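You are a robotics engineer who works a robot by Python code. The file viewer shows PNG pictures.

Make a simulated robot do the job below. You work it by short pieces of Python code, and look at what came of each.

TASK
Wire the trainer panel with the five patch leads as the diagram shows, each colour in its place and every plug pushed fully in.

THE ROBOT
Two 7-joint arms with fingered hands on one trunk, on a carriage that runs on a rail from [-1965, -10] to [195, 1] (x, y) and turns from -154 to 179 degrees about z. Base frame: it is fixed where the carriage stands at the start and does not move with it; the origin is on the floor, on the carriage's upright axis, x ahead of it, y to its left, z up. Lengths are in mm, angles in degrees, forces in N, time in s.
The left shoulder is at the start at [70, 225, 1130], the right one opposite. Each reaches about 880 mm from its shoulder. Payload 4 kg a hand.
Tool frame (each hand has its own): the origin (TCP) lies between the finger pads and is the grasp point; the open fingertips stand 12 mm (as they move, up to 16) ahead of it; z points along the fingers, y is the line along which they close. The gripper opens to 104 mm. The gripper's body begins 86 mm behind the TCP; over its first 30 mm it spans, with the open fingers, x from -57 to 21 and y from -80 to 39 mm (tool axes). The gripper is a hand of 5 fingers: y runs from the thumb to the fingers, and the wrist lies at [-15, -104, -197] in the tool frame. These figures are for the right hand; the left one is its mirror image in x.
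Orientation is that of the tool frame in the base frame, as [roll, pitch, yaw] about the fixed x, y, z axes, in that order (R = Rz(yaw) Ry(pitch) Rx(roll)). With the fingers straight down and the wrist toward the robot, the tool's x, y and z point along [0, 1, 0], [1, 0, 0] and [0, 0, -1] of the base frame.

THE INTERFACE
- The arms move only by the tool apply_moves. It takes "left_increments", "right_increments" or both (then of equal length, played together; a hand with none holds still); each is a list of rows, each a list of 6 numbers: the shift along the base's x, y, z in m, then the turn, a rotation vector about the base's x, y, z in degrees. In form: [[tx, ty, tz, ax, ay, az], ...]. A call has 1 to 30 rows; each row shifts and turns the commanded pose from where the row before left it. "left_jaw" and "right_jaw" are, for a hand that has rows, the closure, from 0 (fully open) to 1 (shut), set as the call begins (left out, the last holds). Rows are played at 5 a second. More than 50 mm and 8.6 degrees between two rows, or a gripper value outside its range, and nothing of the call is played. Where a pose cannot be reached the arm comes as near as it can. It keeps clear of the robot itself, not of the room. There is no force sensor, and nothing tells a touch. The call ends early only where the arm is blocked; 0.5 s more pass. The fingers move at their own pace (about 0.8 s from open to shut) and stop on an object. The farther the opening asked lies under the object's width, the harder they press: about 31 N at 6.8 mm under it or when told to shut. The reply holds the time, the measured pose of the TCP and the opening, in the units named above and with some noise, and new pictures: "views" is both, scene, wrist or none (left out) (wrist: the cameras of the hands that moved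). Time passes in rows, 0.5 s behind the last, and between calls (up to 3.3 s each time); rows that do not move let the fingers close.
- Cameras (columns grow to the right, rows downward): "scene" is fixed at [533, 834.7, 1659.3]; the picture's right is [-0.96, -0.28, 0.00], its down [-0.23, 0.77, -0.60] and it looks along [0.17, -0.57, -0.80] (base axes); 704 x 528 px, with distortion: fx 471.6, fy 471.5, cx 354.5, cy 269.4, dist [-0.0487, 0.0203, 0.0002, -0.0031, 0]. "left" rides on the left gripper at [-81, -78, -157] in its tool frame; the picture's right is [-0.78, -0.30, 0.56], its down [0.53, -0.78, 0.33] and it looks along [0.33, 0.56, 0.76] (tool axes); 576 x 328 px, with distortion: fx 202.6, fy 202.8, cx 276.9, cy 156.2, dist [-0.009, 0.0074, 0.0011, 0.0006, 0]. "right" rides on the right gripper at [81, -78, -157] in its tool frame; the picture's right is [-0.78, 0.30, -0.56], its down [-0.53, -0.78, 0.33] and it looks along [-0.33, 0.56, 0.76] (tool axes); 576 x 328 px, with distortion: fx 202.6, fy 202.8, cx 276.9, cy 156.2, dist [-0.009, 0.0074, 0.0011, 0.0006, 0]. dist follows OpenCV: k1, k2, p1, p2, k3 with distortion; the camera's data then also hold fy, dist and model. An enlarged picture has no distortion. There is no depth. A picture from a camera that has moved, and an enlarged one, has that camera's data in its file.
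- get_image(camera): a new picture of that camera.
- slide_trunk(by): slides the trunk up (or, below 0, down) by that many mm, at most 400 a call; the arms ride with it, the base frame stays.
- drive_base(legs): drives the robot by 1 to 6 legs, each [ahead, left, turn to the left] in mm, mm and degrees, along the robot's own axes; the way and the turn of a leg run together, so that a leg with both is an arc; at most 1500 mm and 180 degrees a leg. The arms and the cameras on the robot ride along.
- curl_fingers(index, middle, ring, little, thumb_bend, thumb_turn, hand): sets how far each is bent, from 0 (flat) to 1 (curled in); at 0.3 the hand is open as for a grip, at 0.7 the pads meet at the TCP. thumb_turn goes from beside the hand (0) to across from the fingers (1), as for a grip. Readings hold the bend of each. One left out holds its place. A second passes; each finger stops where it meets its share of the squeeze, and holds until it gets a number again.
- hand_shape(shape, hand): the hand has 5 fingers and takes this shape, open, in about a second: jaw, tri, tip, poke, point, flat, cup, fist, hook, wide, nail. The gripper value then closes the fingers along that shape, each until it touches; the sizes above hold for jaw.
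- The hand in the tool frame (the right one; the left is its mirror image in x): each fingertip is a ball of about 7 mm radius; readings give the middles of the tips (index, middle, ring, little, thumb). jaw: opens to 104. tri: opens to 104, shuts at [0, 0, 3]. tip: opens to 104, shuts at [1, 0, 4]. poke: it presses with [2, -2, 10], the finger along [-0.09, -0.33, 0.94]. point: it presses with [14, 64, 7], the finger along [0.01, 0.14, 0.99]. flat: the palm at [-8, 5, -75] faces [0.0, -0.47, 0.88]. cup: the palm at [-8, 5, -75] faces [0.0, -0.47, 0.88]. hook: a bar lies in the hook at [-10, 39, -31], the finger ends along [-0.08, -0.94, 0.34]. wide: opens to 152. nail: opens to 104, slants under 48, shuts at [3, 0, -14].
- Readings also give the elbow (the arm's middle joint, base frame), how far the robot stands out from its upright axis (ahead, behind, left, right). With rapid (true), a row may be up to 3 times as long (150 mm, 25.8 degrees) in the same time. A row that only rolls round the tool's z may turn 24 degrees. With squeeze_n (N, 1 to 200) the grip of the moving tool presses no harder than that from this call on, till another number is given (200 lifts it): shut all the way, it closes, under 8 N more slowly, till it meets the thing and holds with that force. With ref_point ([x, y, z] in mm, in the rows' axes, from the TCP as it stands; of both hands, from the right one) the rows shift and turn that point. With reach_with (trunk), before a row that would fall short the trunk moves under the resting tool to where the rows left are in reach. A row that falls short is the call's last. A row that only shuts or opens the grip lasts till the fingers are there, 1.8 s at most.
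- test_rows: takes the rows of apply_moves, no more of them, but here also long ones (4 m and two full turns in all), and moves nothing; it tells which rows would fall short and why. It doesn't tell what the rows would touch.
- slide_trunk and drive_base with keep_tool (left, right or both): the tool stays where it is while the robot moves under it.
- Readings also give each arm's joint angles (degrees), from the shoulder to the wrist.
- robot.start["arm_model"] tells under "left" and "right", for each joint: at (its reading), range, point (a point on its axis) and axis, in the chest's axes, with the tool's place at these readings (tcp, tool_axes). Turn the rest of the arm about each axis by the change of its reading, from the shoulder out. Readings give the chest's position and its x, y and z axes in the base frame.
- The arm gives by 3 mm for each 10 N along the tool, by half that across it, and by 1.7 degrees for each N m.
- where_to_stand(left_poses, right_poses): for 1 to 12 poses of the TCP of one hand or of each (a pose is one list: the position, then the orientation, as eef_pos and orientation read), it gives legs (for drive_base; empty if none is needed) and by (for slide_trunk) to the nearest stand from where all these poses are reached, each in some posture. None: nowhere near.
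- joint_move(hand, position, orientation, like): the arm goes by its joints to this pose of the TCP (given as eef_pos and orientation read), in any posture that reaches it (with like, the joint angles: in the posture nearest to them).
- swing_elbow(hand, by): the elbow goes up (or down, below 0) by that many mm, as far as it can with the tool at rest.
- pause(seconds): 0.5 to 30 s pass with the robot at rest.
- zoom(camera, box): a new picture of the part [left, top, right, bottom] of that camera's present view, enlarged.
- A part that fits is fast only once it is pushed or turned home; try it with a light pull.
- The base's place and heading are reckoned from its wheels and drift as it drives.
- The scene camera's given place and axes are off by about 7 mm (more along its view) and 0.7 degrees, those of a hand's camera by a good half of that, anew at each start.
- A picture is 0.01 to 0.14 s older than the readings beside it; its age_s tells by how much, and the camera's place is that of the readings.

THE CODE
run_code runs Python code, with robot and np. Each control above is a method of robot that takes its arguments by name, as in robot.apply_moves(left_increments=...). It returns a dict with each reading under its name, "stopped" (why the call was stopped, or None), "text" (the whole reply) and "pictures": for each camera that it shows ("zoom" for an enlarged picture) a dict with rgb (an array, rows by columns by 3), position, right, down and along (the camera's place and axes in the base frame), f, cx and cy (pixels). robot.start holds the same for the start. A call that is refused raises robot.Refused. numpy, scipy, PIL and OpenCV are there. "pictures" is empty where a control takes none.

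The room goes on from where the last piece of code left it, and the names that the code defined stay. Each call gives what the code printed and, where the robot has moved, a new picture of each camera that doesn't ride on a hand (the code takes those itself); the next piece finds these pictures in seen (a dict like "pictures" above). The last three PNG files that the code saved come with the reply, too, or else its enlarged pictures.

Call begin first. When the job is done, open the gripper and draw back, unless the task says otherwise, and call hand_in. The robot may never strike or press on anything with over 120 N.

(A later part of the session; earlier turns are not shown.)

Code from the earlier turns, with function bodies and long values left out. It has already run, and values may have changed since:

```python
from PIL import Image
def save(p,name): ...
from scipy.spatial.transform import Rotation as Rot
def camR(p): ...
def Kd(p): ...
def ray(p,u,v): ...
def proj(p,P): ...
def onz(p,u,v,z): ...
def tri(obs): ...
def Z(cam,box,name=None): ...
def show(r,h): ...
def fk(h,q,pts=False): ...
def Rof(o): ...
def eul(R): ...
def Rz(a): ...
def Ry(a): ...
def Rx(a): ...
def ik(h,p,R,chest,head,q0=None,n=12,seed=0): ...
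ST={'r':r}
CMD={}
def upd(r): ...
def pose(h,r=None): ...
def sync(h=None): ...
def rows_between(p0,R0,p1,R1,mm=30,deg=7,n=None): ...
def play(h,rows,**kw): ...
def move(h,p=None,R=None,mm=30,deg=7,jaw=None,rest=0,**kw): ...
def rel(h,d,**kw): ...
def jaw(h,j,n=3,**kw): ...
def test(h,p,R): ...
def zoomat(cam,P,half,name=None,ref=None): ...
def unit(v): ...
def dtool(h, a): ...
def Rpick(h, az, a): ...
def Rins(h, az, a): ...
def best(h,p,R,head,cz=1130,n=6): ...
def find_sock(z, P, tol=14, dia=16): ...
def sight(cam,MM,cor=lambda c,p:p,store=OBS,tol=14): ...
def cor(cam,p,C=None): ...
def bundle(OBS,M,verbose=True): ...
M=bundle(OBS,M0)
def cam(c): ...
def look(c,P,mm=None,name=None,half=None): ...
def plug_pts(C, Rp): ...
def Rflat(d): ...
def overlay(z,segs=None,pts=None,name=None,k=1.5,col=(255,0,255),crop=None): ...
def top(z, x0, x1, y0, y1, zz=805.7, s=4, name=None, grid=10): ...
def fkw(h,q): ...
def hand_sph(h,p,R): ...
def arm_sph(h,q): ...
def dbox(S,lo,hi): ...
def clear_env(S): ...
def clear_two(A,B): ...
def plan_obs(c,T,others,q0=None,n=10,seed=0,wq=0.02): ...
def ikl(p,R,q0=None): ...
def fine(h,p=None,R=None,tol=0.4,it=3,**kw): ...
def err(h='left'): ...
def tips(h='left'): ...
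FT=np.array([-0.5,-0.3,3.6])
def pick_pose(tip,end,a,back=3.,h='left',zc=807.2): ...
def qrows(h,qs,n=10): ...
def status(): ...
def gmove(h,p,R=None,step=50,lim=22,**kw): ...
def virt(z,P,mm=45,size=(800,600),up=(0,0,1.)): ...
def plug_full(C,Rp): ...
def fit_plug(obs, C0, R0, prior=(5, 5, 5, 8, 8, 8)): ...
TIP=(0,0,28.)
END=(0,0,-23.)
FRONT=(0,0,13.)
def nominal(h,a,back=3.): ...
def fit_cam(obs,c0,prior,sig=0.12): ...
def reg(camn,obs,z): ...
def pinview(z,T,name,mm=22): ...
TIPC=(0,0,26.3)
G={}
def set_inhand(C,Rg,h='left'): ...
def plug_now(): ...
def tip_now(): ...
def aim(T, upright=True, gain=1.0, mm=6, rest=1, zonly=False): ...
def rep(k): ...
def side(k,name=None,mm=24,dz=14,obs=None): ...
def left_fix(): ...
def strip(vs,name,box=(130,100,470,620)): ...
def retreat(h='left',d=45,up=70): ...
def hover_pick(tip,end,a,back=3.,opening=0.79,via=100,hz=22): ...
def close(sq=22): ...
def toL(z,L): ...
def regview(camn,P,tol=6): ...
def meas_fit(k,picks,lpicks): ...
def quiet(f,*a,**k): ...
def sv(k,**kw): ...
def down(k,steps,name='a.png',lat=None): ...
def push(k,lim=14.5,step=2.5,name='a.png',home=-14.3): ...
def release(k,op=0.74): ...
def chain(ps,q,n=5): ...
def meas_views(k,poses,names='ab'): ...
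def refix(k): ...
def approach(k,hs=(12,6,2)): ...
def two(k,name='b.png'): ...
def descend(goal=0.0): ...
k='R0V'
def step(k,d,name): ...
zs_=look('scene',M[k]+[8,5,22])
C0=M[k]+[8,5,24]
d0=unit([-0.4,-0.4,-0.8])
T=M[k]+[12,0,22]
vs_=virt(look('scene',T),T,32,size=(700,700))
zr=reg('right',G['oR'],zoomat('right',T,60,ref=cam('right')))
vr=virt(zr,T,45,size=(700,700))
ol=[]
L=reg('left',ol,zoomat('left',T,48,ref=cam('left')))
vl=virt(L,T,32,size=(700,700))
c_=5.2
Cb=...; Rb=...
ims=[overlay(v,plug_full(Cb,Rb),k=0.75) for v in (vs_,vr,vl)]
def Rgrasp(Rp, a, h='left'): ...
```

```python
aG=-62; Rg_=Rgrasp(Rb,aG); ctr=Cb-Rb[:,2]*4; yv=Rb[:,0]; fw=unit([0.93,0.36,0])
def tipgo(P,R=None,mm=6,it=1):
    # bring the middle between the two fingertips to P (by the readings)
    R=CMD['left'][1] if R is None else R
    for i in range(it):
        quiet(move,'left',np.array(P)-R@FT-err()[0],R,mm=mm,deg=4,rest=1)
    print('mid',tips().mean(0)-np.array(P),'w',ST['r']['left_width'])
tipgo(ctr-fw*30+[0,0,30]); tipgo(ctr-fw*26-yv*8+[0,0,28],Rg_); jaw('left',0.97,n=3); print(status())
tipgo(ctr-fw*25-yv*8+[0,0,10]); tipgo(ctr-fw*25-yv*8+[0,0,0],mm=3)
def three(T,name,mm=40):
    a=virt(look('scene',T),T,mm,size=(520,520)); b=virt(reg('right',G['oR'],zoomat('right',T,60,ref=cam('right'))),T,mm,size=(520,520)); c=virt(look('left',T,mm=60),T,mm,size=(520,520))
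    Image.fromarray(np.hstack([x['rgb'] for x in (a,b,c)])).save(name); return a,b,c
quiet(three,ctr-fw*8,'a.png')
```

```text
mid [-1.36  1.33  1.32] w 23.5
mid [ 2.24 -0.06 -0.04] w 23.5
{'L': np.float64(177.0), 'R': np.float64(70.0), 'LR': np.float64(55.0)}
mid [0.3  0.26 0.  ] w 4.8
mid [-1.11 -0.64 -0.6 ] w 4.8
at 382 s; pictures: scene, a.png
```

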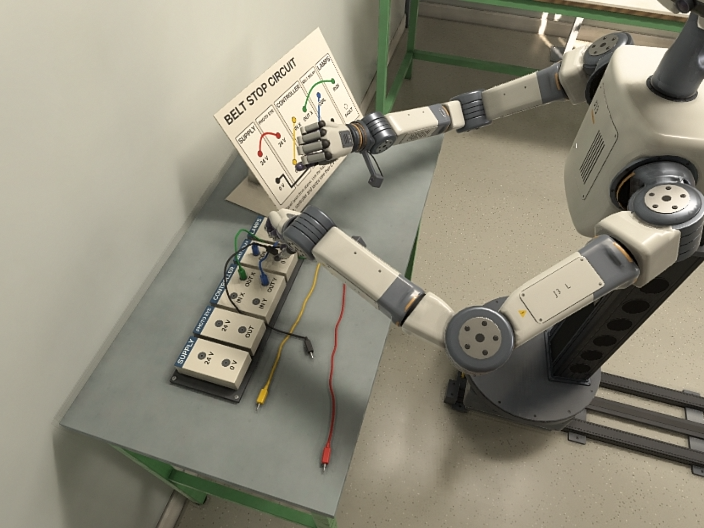

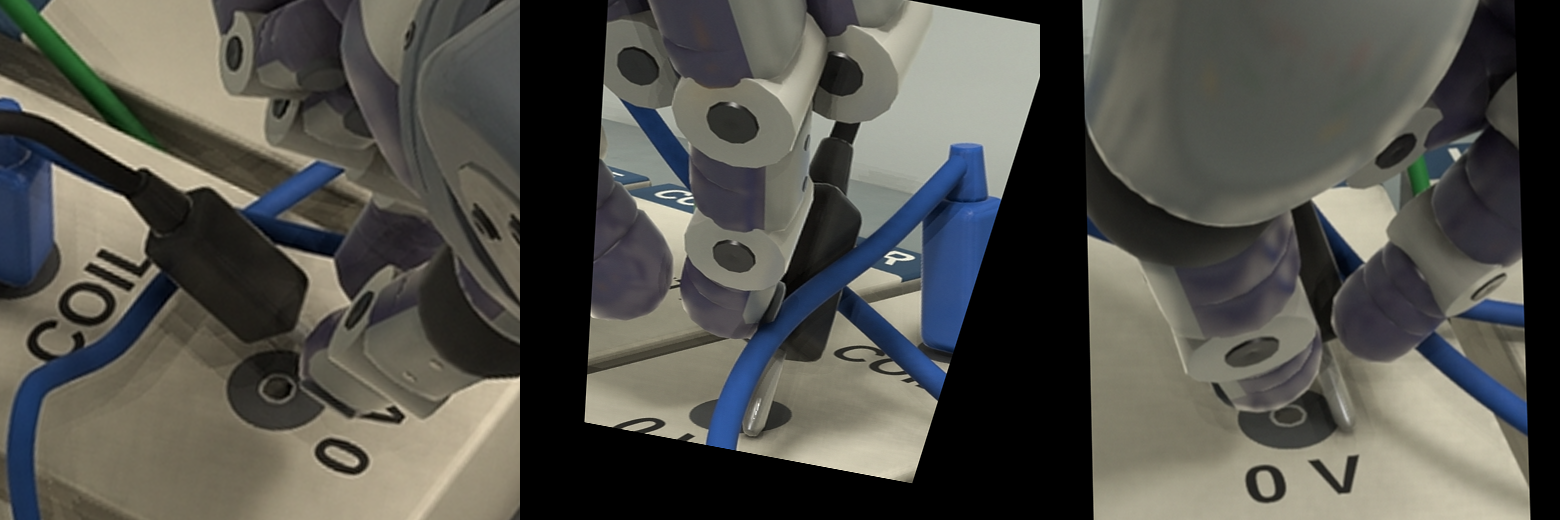

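```python
tipgo(ctr-fw*25-yv*8+[0,0,-3],mm=2); jaw('left',0.9,n=2); tipgo(ctr-fw*24-yv*2+[0,0,-3],mm=2); jaw('left',0.8,n=3); tipgo(ctr-fw*22+[0,0,-2],mm=2)
quiet(three,ctr-fw*8,'a.png')
```

```text
mid [-0.91  0.06  1.4 ] w 4.8
mid [0.09 0.35 2.04] w 11.0
mid [-0.35  1.1  -1.86] w 20.7
at 386 s; pictures: scene, a.png
```

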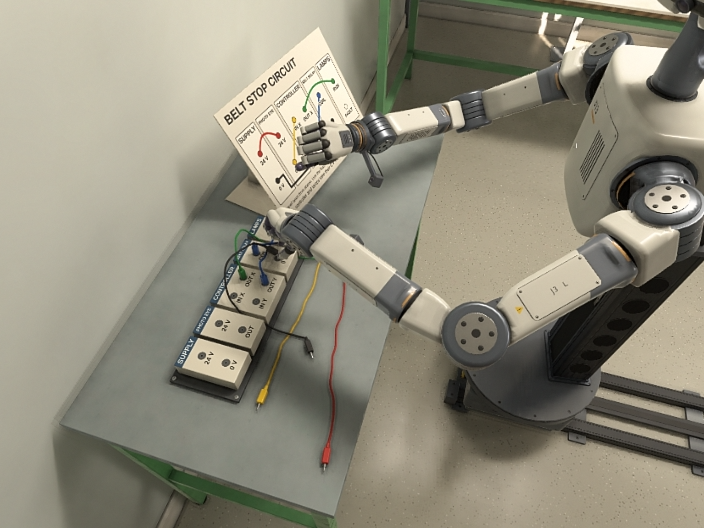

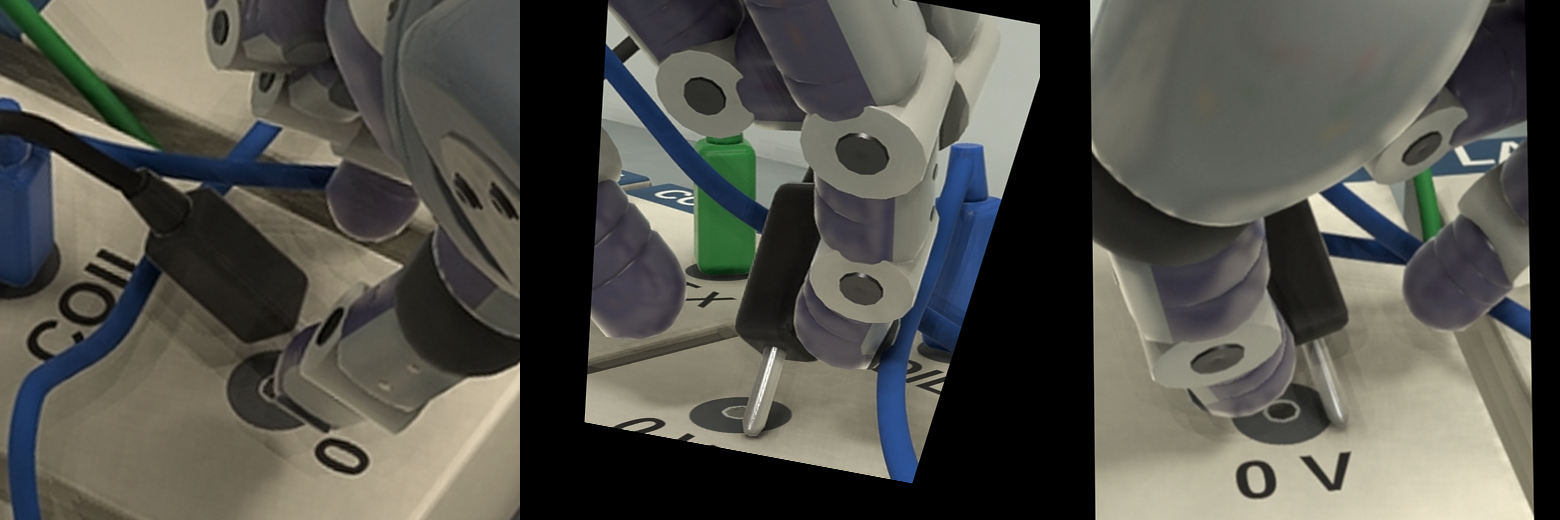

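```python
tipgo(ctr-fw*11+[0,0,-1],mm=3); quiet(three,ctr,'a.png')
tipgo(ctr,mm=3); v3=quiet(three,ctr,'b.png'); print(tips(),ctr)
```

```text
mid [ 1.8  -0.27 -0.16] w 20.7
mid [-0.46 -0.05 -0.76] w 20.7
[[902.69 254.84 866.96]
 [889.57 288.04 865.94]] [896.58 271.49 867.21]
at 389 s; pictures: scene, a.png, b.png
```

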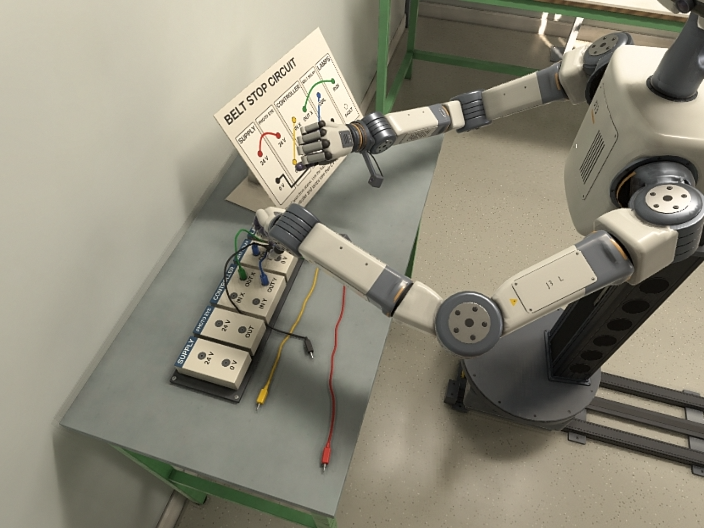

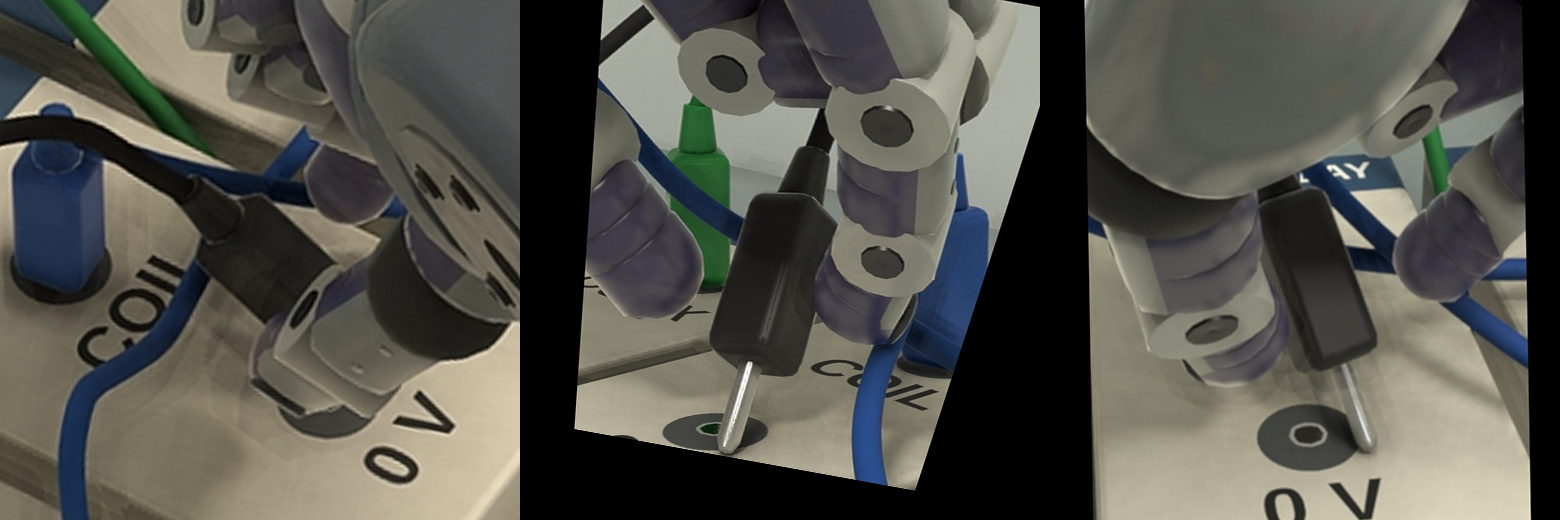

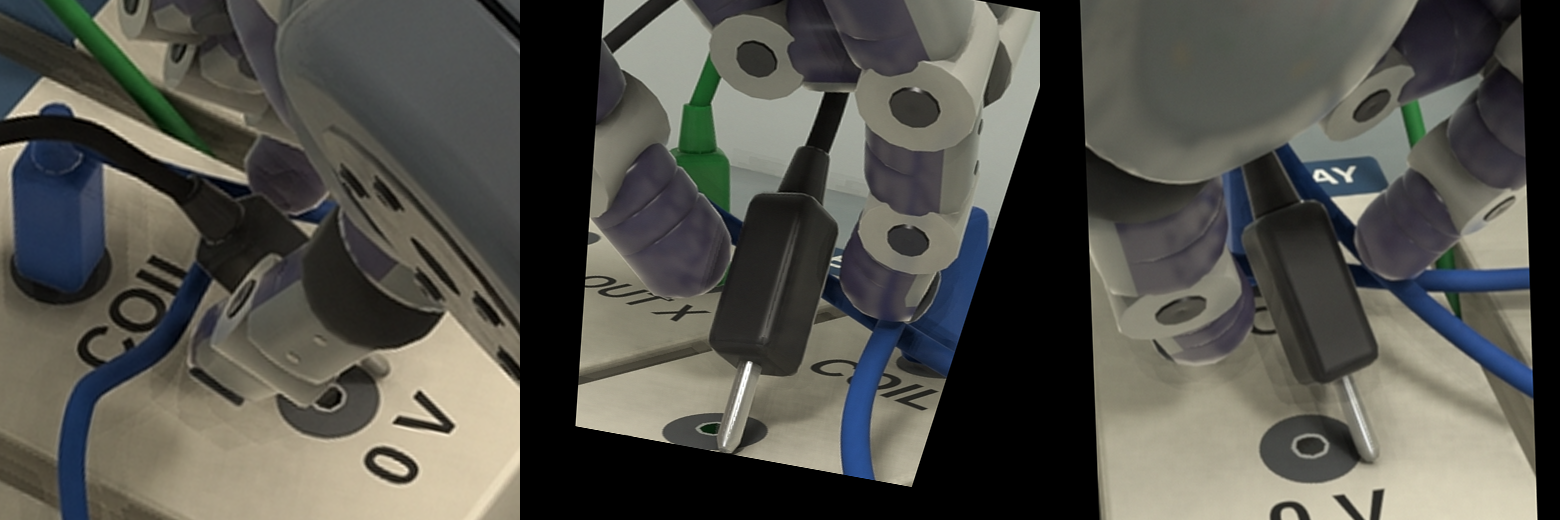

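```python
quiet(rel,'left',np.array([0.9,0.3,-0.3]),rest=1); close(20); v3=quiet(three,ctr,'a.png'); print(tips().mean(0)-ctr)
set_inhand(Cb,Rb@np.array([[0,1,0],[-1,0,0],[0,0,1.]]).T); G['a']=aG
quiet(rel,'left',[-2,0,22],mm=4,rest=1); v3=quiet(three,ctr+[0,0,20],'b.png'); show(ST['r'],'left')
```

```text
width 3.8 2.7 [-1.2 10.1  4.8 -0.2 -9.7  3. ]
[ 0.2  -1.67 -1.43]
None t 393.8 left pos [894.2, 270.9, 891.4] ori [177.2, -25.0, 22.5] w 2.7 tip bend [0.66, 1.0, 1.0, 1.0, 0.69, 1.0]
   tips [[-1.2, 10.1, 4.8], [8.2, -2.2, -58.3], [24.6, -3.9, -65.3], [36.4, -6.1, -71.0], [-0.2, -9.7, 3.0]] q [70.0, 32.6, -62.3, 65.6, 86.3, -55.0, -62.0]
at 394 s; pictures: scene, a.png, b.png
```

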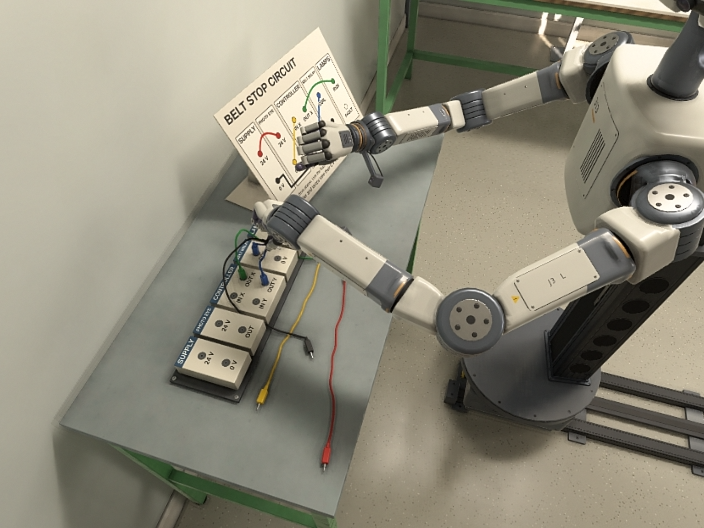

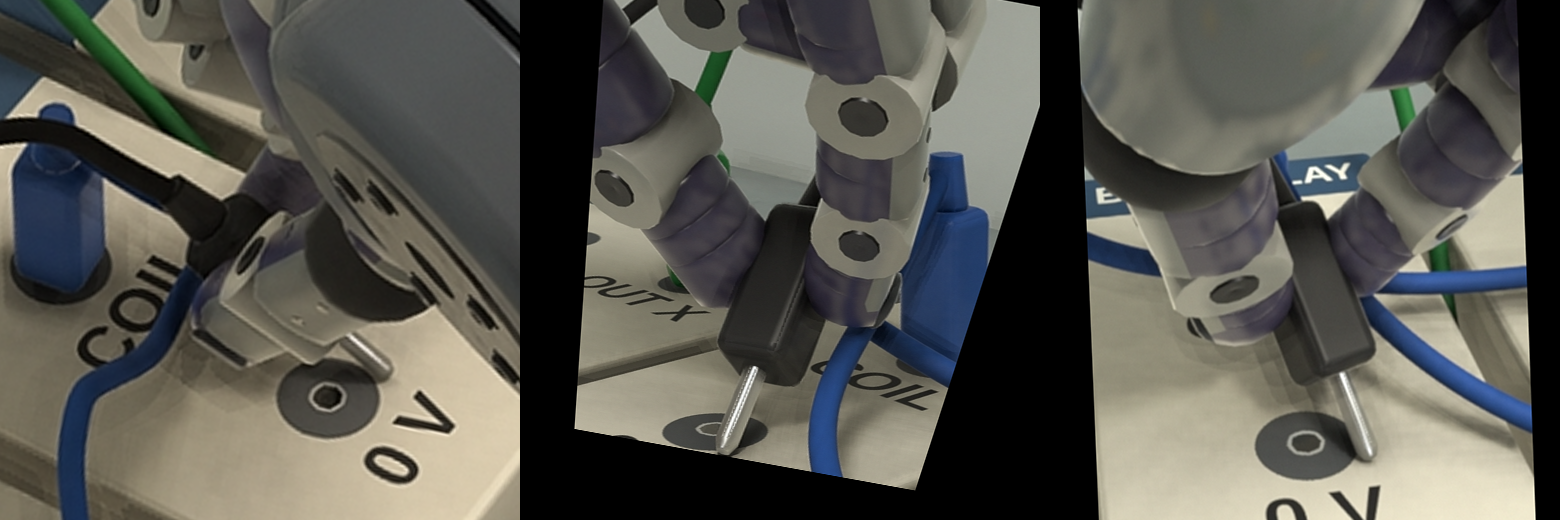

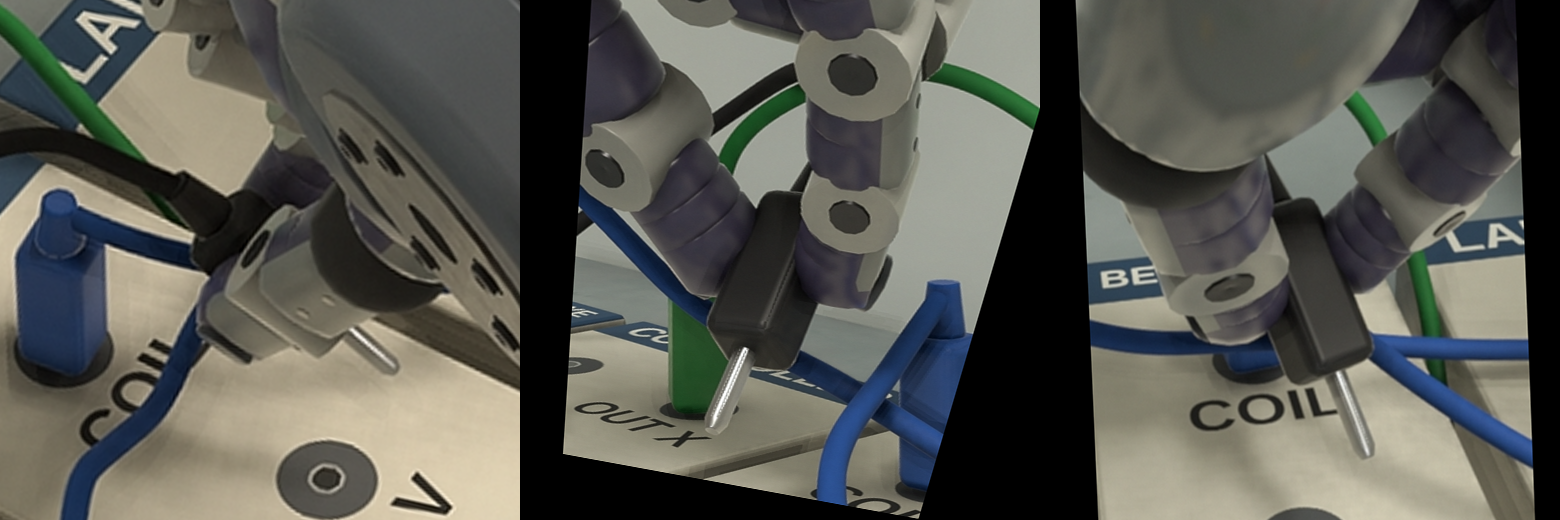

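```python
a_,b_,c3=v3; C0,R0=plug_now()
C,Rg=fit_plug([(a_,391,365,TIPC),(a_,177,187,END),(b_,194,424,TIPC),(b_,222,348,FRONT),(c3,328,450,TIPC),(c3,298,374,FRONT)],C0,R0); set_inhand(C,Rg)
d=G['R'][:,2]; print('pin in tool',d,np.degrees(np.arctan2(d[0],d[2])))
def Rupright(az):
    # hand orientation that stands the held plug upright, fingers leaning toward az
    d=G['R'][:,2]; f=unit(np.array([0,0,1.])-d*d[2]); T=np.array([f,np.cross(d,f),d]).T
    F=np.array([np.cos(np.radians(az)),np.sin(np.radians(az)),0]); D=np.array([0,0,-1.]); return np.array([F,np.cross(D,F),D]).T@T.T
def tcp_for(T,R): return np.array(T)-R@(G['C']+G['R']@np.array(TIP))
Ru=Rupright(8); p=tcp_for(M[k]+[0,0,26],Ru); q=ikl(tcp_for(M[k]+[0,0,-20],Ru),Ru); print(q,clear_env(arm_sph('left',q)[4:]).min())
quiet(gmove,'left',p-err()[0],Ru,mm=6,deg=4); rep(k); meas_views(k,[(None,None)])
```

```text
res [1.16 0.24 0.94 0.54 1.08 1.79]
pin in tool [-0.93 -0.03  0.37] -68.10771607199133
[ 56.  46. -72.  85.  74.  -8. -82.] 5.706841912375012
tip [-0.94 -1.34 25.31] tilt [-0.16  0.01] cmd err [ 2.98 -3.89  3.29] w 2.7
right 6 reg [-0.08  0.49  0.05 -0.    0.15  0.04] 0.04
left 4 reg [-0.47 -1.    0.61 -0.1   0.08  0.04] 0.04
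at 398 s; pictures: scene, a.png, c.png
```

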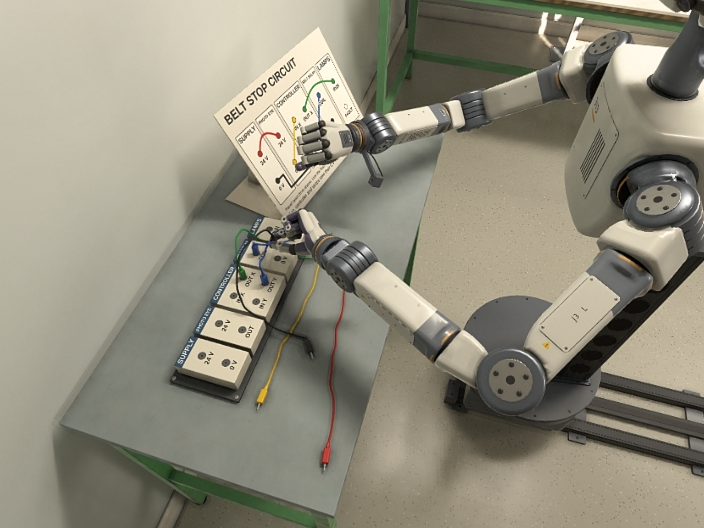

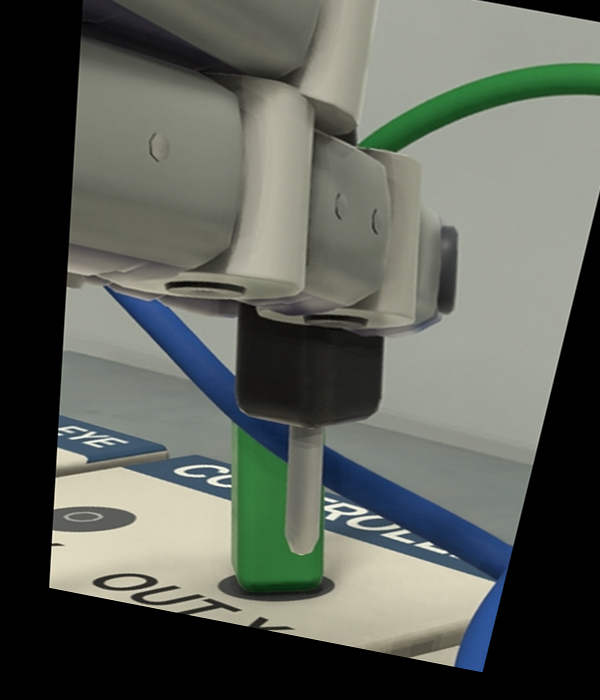

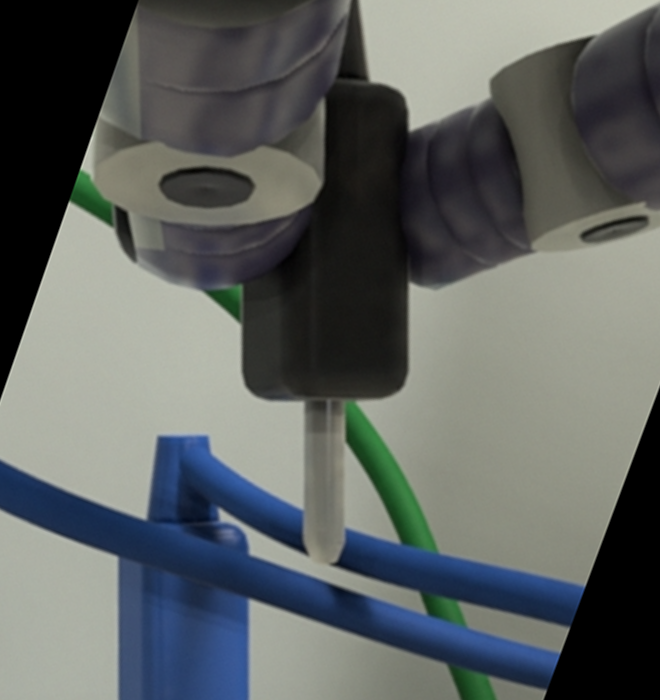

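```python
meas_fit(k,[[(303,538,TIPC),(307,430,(0,0,15.2))]],[(324,546,TIPC),(325.5,412,(0,0,15.2))])
for i,h in enumerate((14,7,2.5)):
    quiet(aim,M[k]+[0,0,h],upright=False); 
    if i<1: quiet(refix,k)
    rep(k)
quiet(refix,k); two(k); print(status(),cam('left')['position'])
```

```text
res [0.03 0.08 0.17 0.13]
tip [-0.26 -0.98 27.12] tilt [-1.61  1.03] cmd err [ 2.98 -3.89  3.29] w 2.7
tip [ 0.35 -0.13 13.39] tilt [-1.69  0.99] cmd err [ 3.02 -3.68  4.1 ] w 2.7
tip [1.   2.15 6.58] tilt [-1.79  0.97] cmd err [ 4.07 -1.5   3.69] w 2.7
tip [-0.97 -0.33  1.47] tilt [-1.89  0.98] cmd err [ 3.17 -1.85  2.68] w 2.7
{'L': np.float64(32.0), 'R': np.float64(69.0), 'LR': np.float64(83.0)} [691.44 323.86 862.88]
at 400 s; pictures: scene, a.png, b.png
```

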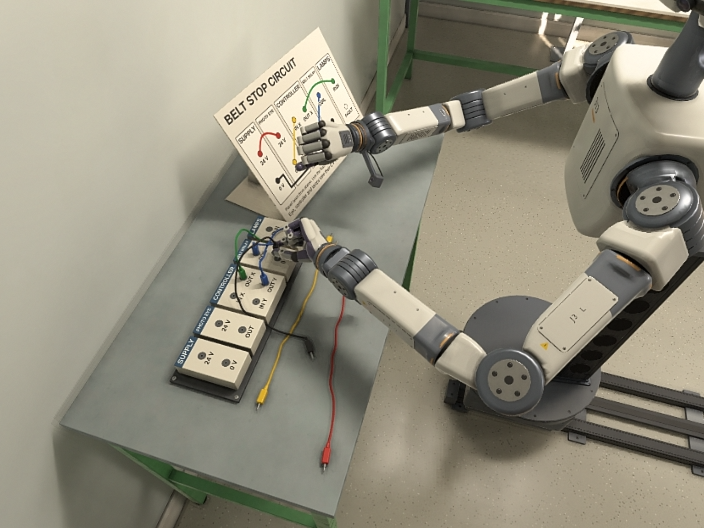

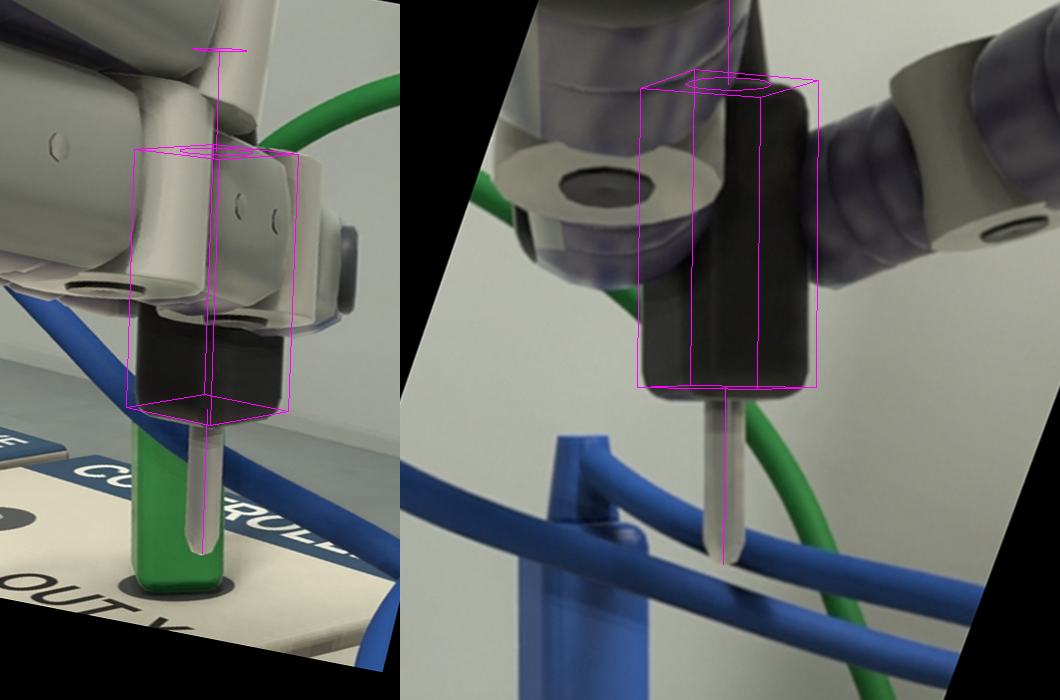

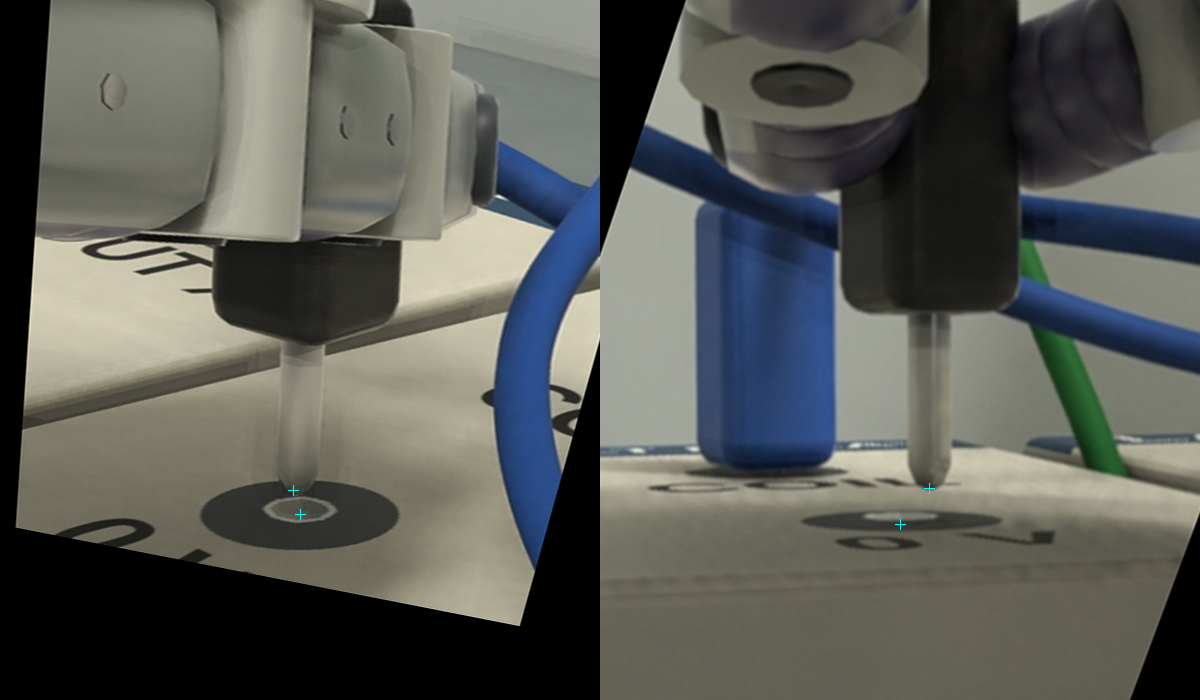

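```python
step(k,[1.6,1.8,-1.0],'a.png')
```

```text
tip [-0.44  1.02  2.44] tilt [-1.69  0.79] cmd err [ 3.37 -2.95  5.18] w 2.7
[-1.2 10.1  4.8 -0.2 -9.7  3. ]
at 401 s; pictures: scene, a.png
```

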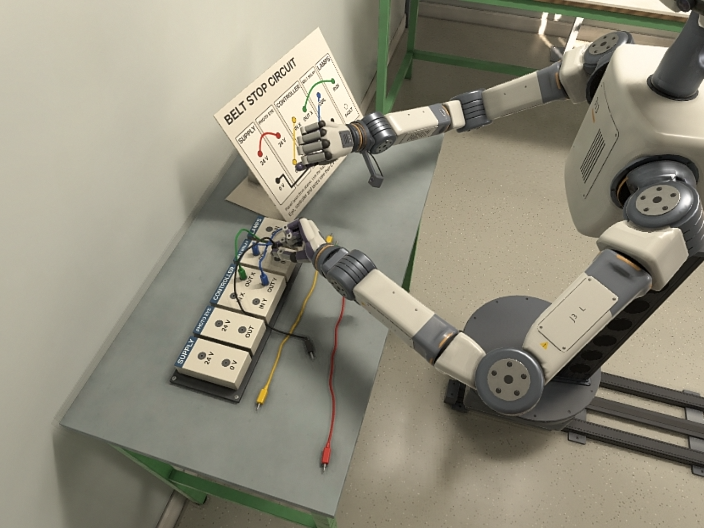

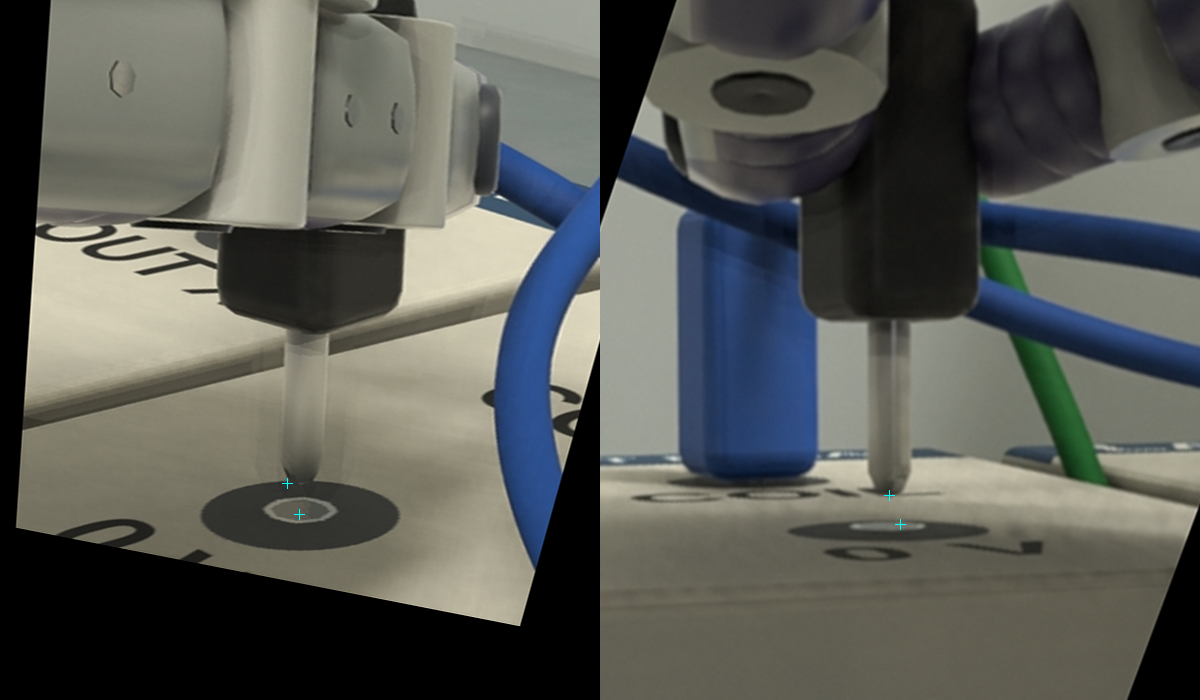

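```python
step(k,[0,0,-3],'a.png'); step(k,[0,0,-3],'a.png')
def pivot(deg):
    p,R=CMD['left']; g=p+R@FT; dR=Rot.from_rotvec(np.radians(deg)*R[:,1]).as_matrix(); return quiet(move,'left',g+dR@(p-g),dR@R,deg=1.2,rest=1)
z0=CMD['left'][1][2,2]; Rt=Rot.from_rotvec(np.radians(1)*CMD['left'][1][:,1]).as_matrix()@CMD['left'][1]; sgn=1 if Rt[2,2]<z0 else -1
pivot(sgn*3.5); quiet(refix,k); two(k,'b.png'); print(cam('left')['position'],np.array(ST['r']['left_fingertips'])[[0,4]].ravel())
```

```text
tip [-1.07 -0.68 -1.63] tilt [-1.77  0.94] cmd err [ 3.57 -2.55  3.28] w 2.7
[-1.2 10.1  4.8 -0.2 -9.7  3. ]
tip [-0.07 -0.15 -3.62] tilt [-1.55  0.72] cmd err [ 3.27 -3.15  3.98] w 2.7
[-1.2 10.1  4.8 -0.2 -9.7  3. ]
[692.28 327.08 865.17] [-1.2 10.1  4.8 -0.2 -9.7  3. ]
at 403 s; pictures: scene, a.png, b.png
```

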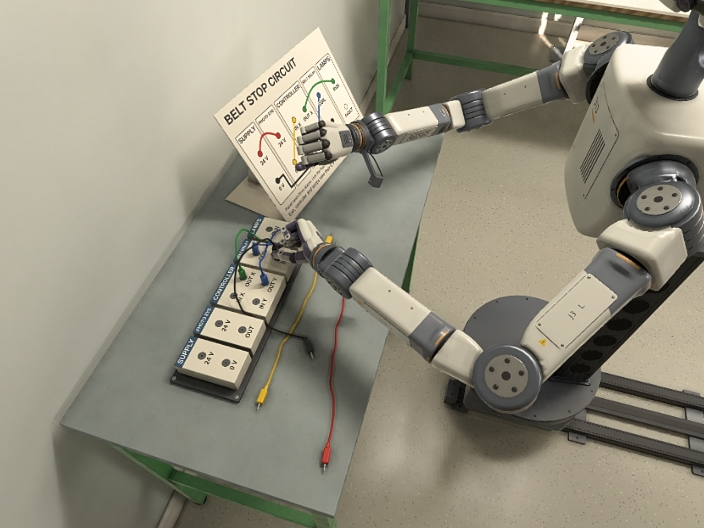

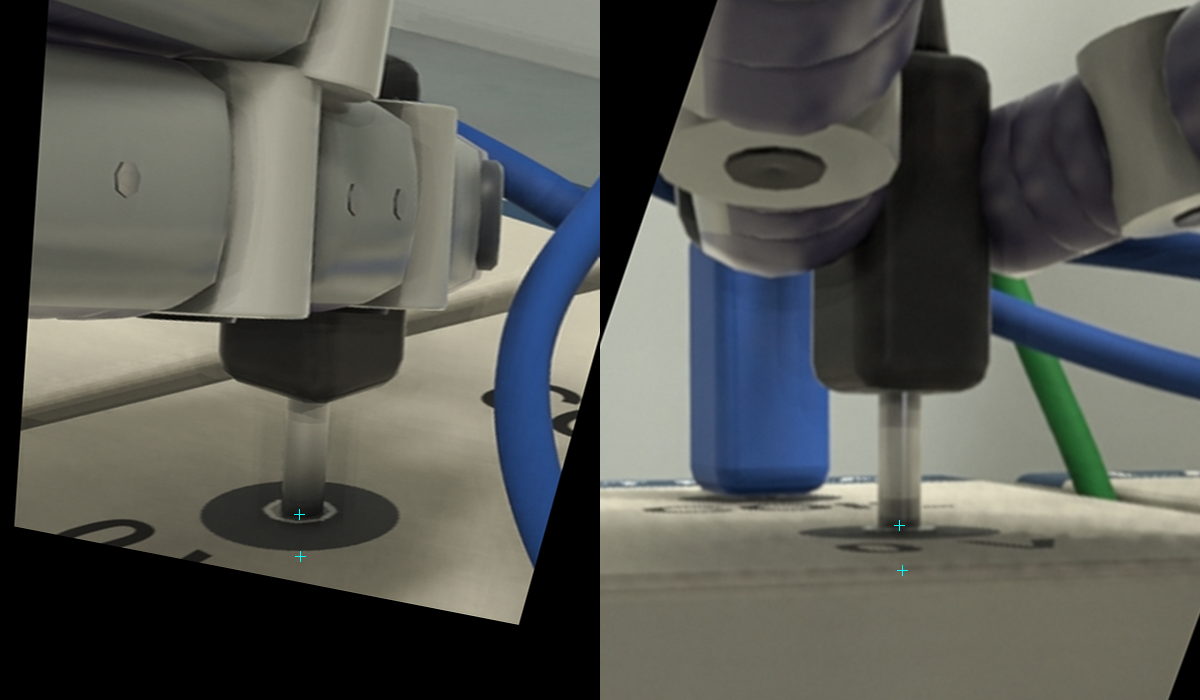

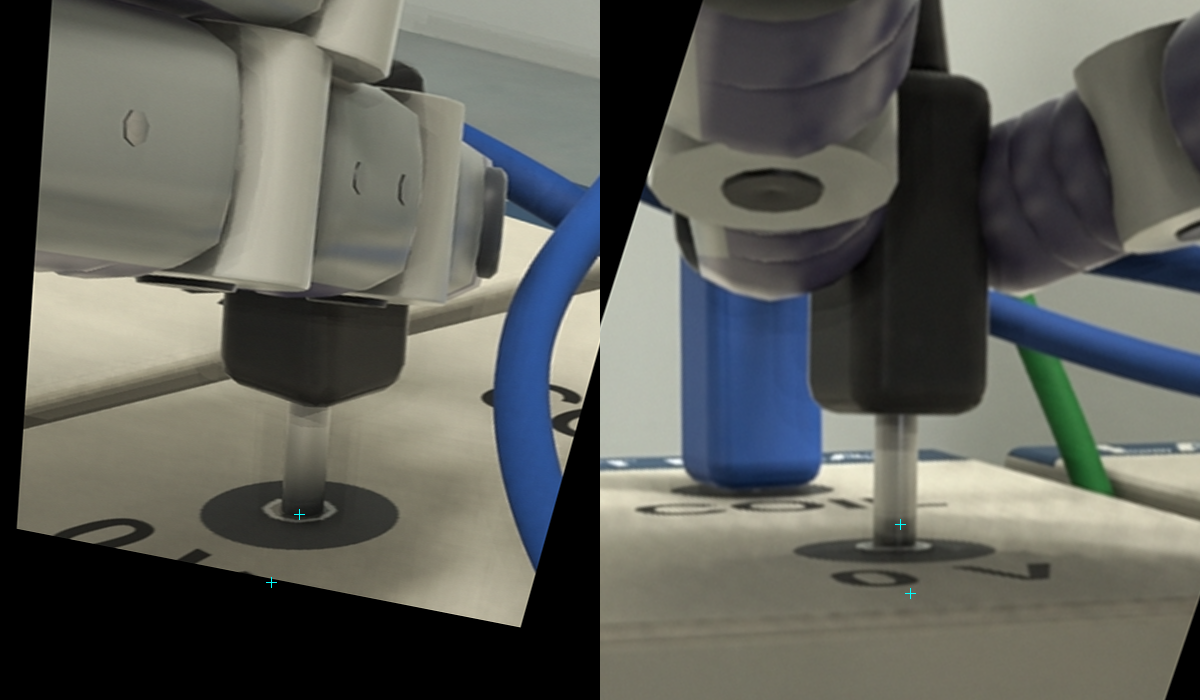

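```python
pivot(sgn*3.5); quiet(rel,'left',[-1.0,0.6,-1],rest=1)
def assume(k,depth):
    C,Rg=plug_now(); x=unit(Rg[:,0]*[1,1,0]); d=np.array([0,0,-1.]); set_inhand(M[k]+[0,0,28-depth],np.array([x,np.cross(d,x),d]).T)
def lview(k):
    C,Rg=plug_now(); G['L']=cor('left',zoomat('left',C+Rg[:,2]*(14 if G['a']<0 else 0),48,ref=cam('left')))
def step(k,d,name):
    quiet(rel,'left',d,mm=1.5,rest=1); lview(k); rep(k); two(k,name); print(np.array(ST['r']['left_fingertips'])[[0,4]].ravel())
assume(k,5); step(k,[0,0,-2],'a.png'); step(k,[0,0,-2.5],'b.png'); print(cam('left')['position'])
```

```text
tip [ 1.22  0.79 -5.48] tilt [ 0.21 -0.01] cmd err [ 3.83 -2.8   6.91] w 2.8
[ -1.2  10.1   4.8   1.  -10.3   3. ]
tip [ 0.54 -0.27 -8.98] tilt [ 0.22 -0.1 ] cmd err [ 3.13 -3.8   5.91] w 2.8
[ -1.2  10.1   4.8   1.  -10.3   3. ]
[691.7  328.8  872.84]
at 406 s; pictures: scene, a.png, b.png
```

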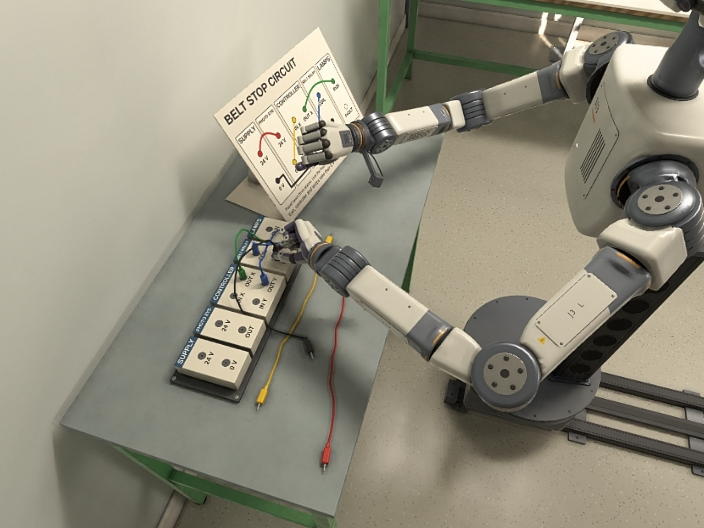

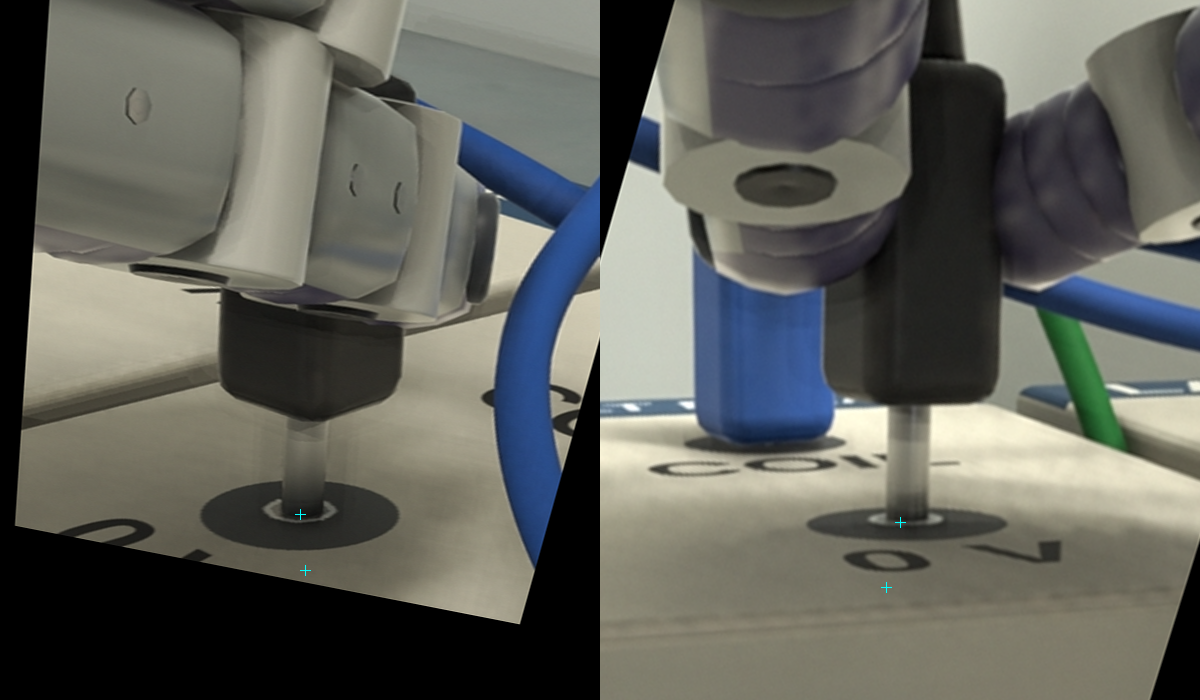

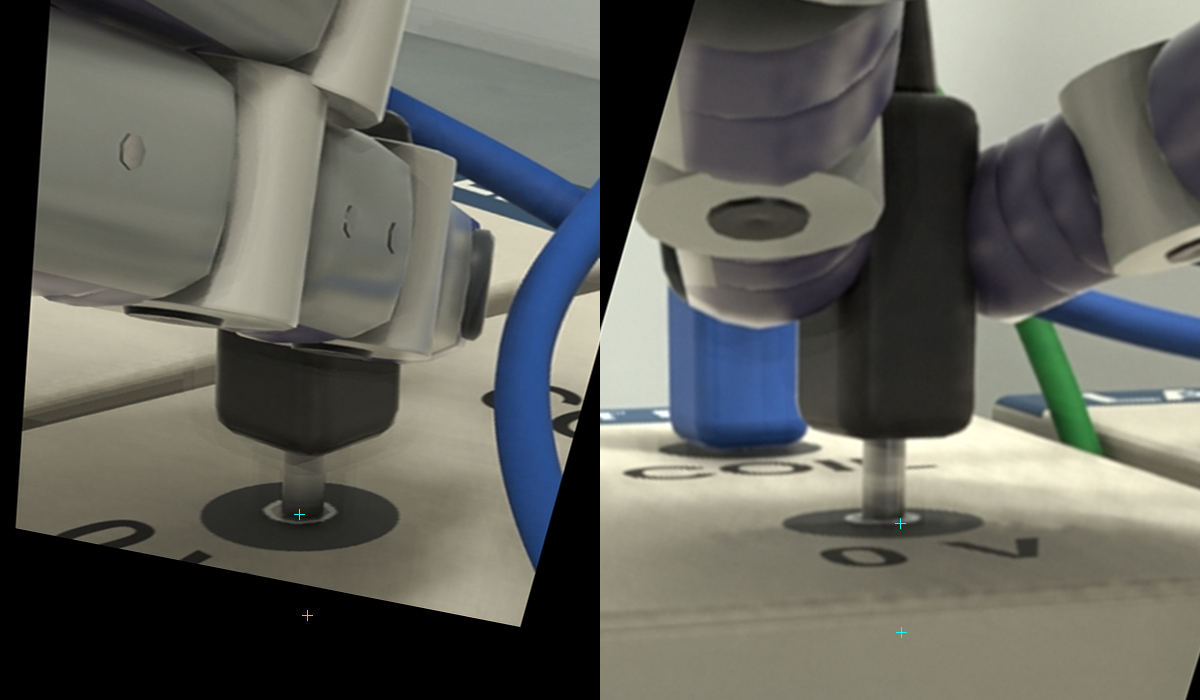

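```python
CMD['left']=(CMD['left'][0]+[3,-3,2.8],CMD['left'][1])
r=jaw('left',1.0,n=2,squeeze_n=24); push(k,lim=15,home=-15.5); lview(k); two(k,'b.png')
```

```text
tip [ 0.4  -0.27 -9.37] tilt [ 0.33 -0.13] cmd err [-0.07 -0.8   5.21] w 1.9
tip [  0.96   0.44 -11.06] tilt [ 0.43 -0.11] cmd err [ 0.43 -0.1   6.01] w 2.1
tip [  1.23  -0.41 -12.15] tilt [ 0.55 -0.18] cmd err [ 0.63 -0.9   7.41] w 1.7
tip [  1.34  -0.46 -12.53] tilt [ 0.73 -0.1 ] cmd err [ 0.63 -1.    9.51] w 2.1
tip [  0.12  -1.53 -12.82] tilt [ 0.86 -0.22] cmd err [-0.67 -2.   11.71] w 1.8
tip [  0.24   1.05 -14.4 ] tilt [ 1.08 -0.26] cmd err [-0.67  0.6  12.61] w 1.7
tip [  0.37   1.21 -18.01] tilt [ 0.95 -0.15] cmd err [-0.47  0.7  11.51] w 1.7
tip [  0.39   1.31 -18.39] tilt [ 1.15 -0.15] cmd err [-0.57  0.8  13.61] w 1.7
bottomed
[-0.9 10.8  4.7  0.5 -9.2  2.9]
at 412 s; pictures: scene, a.png, b.png
```

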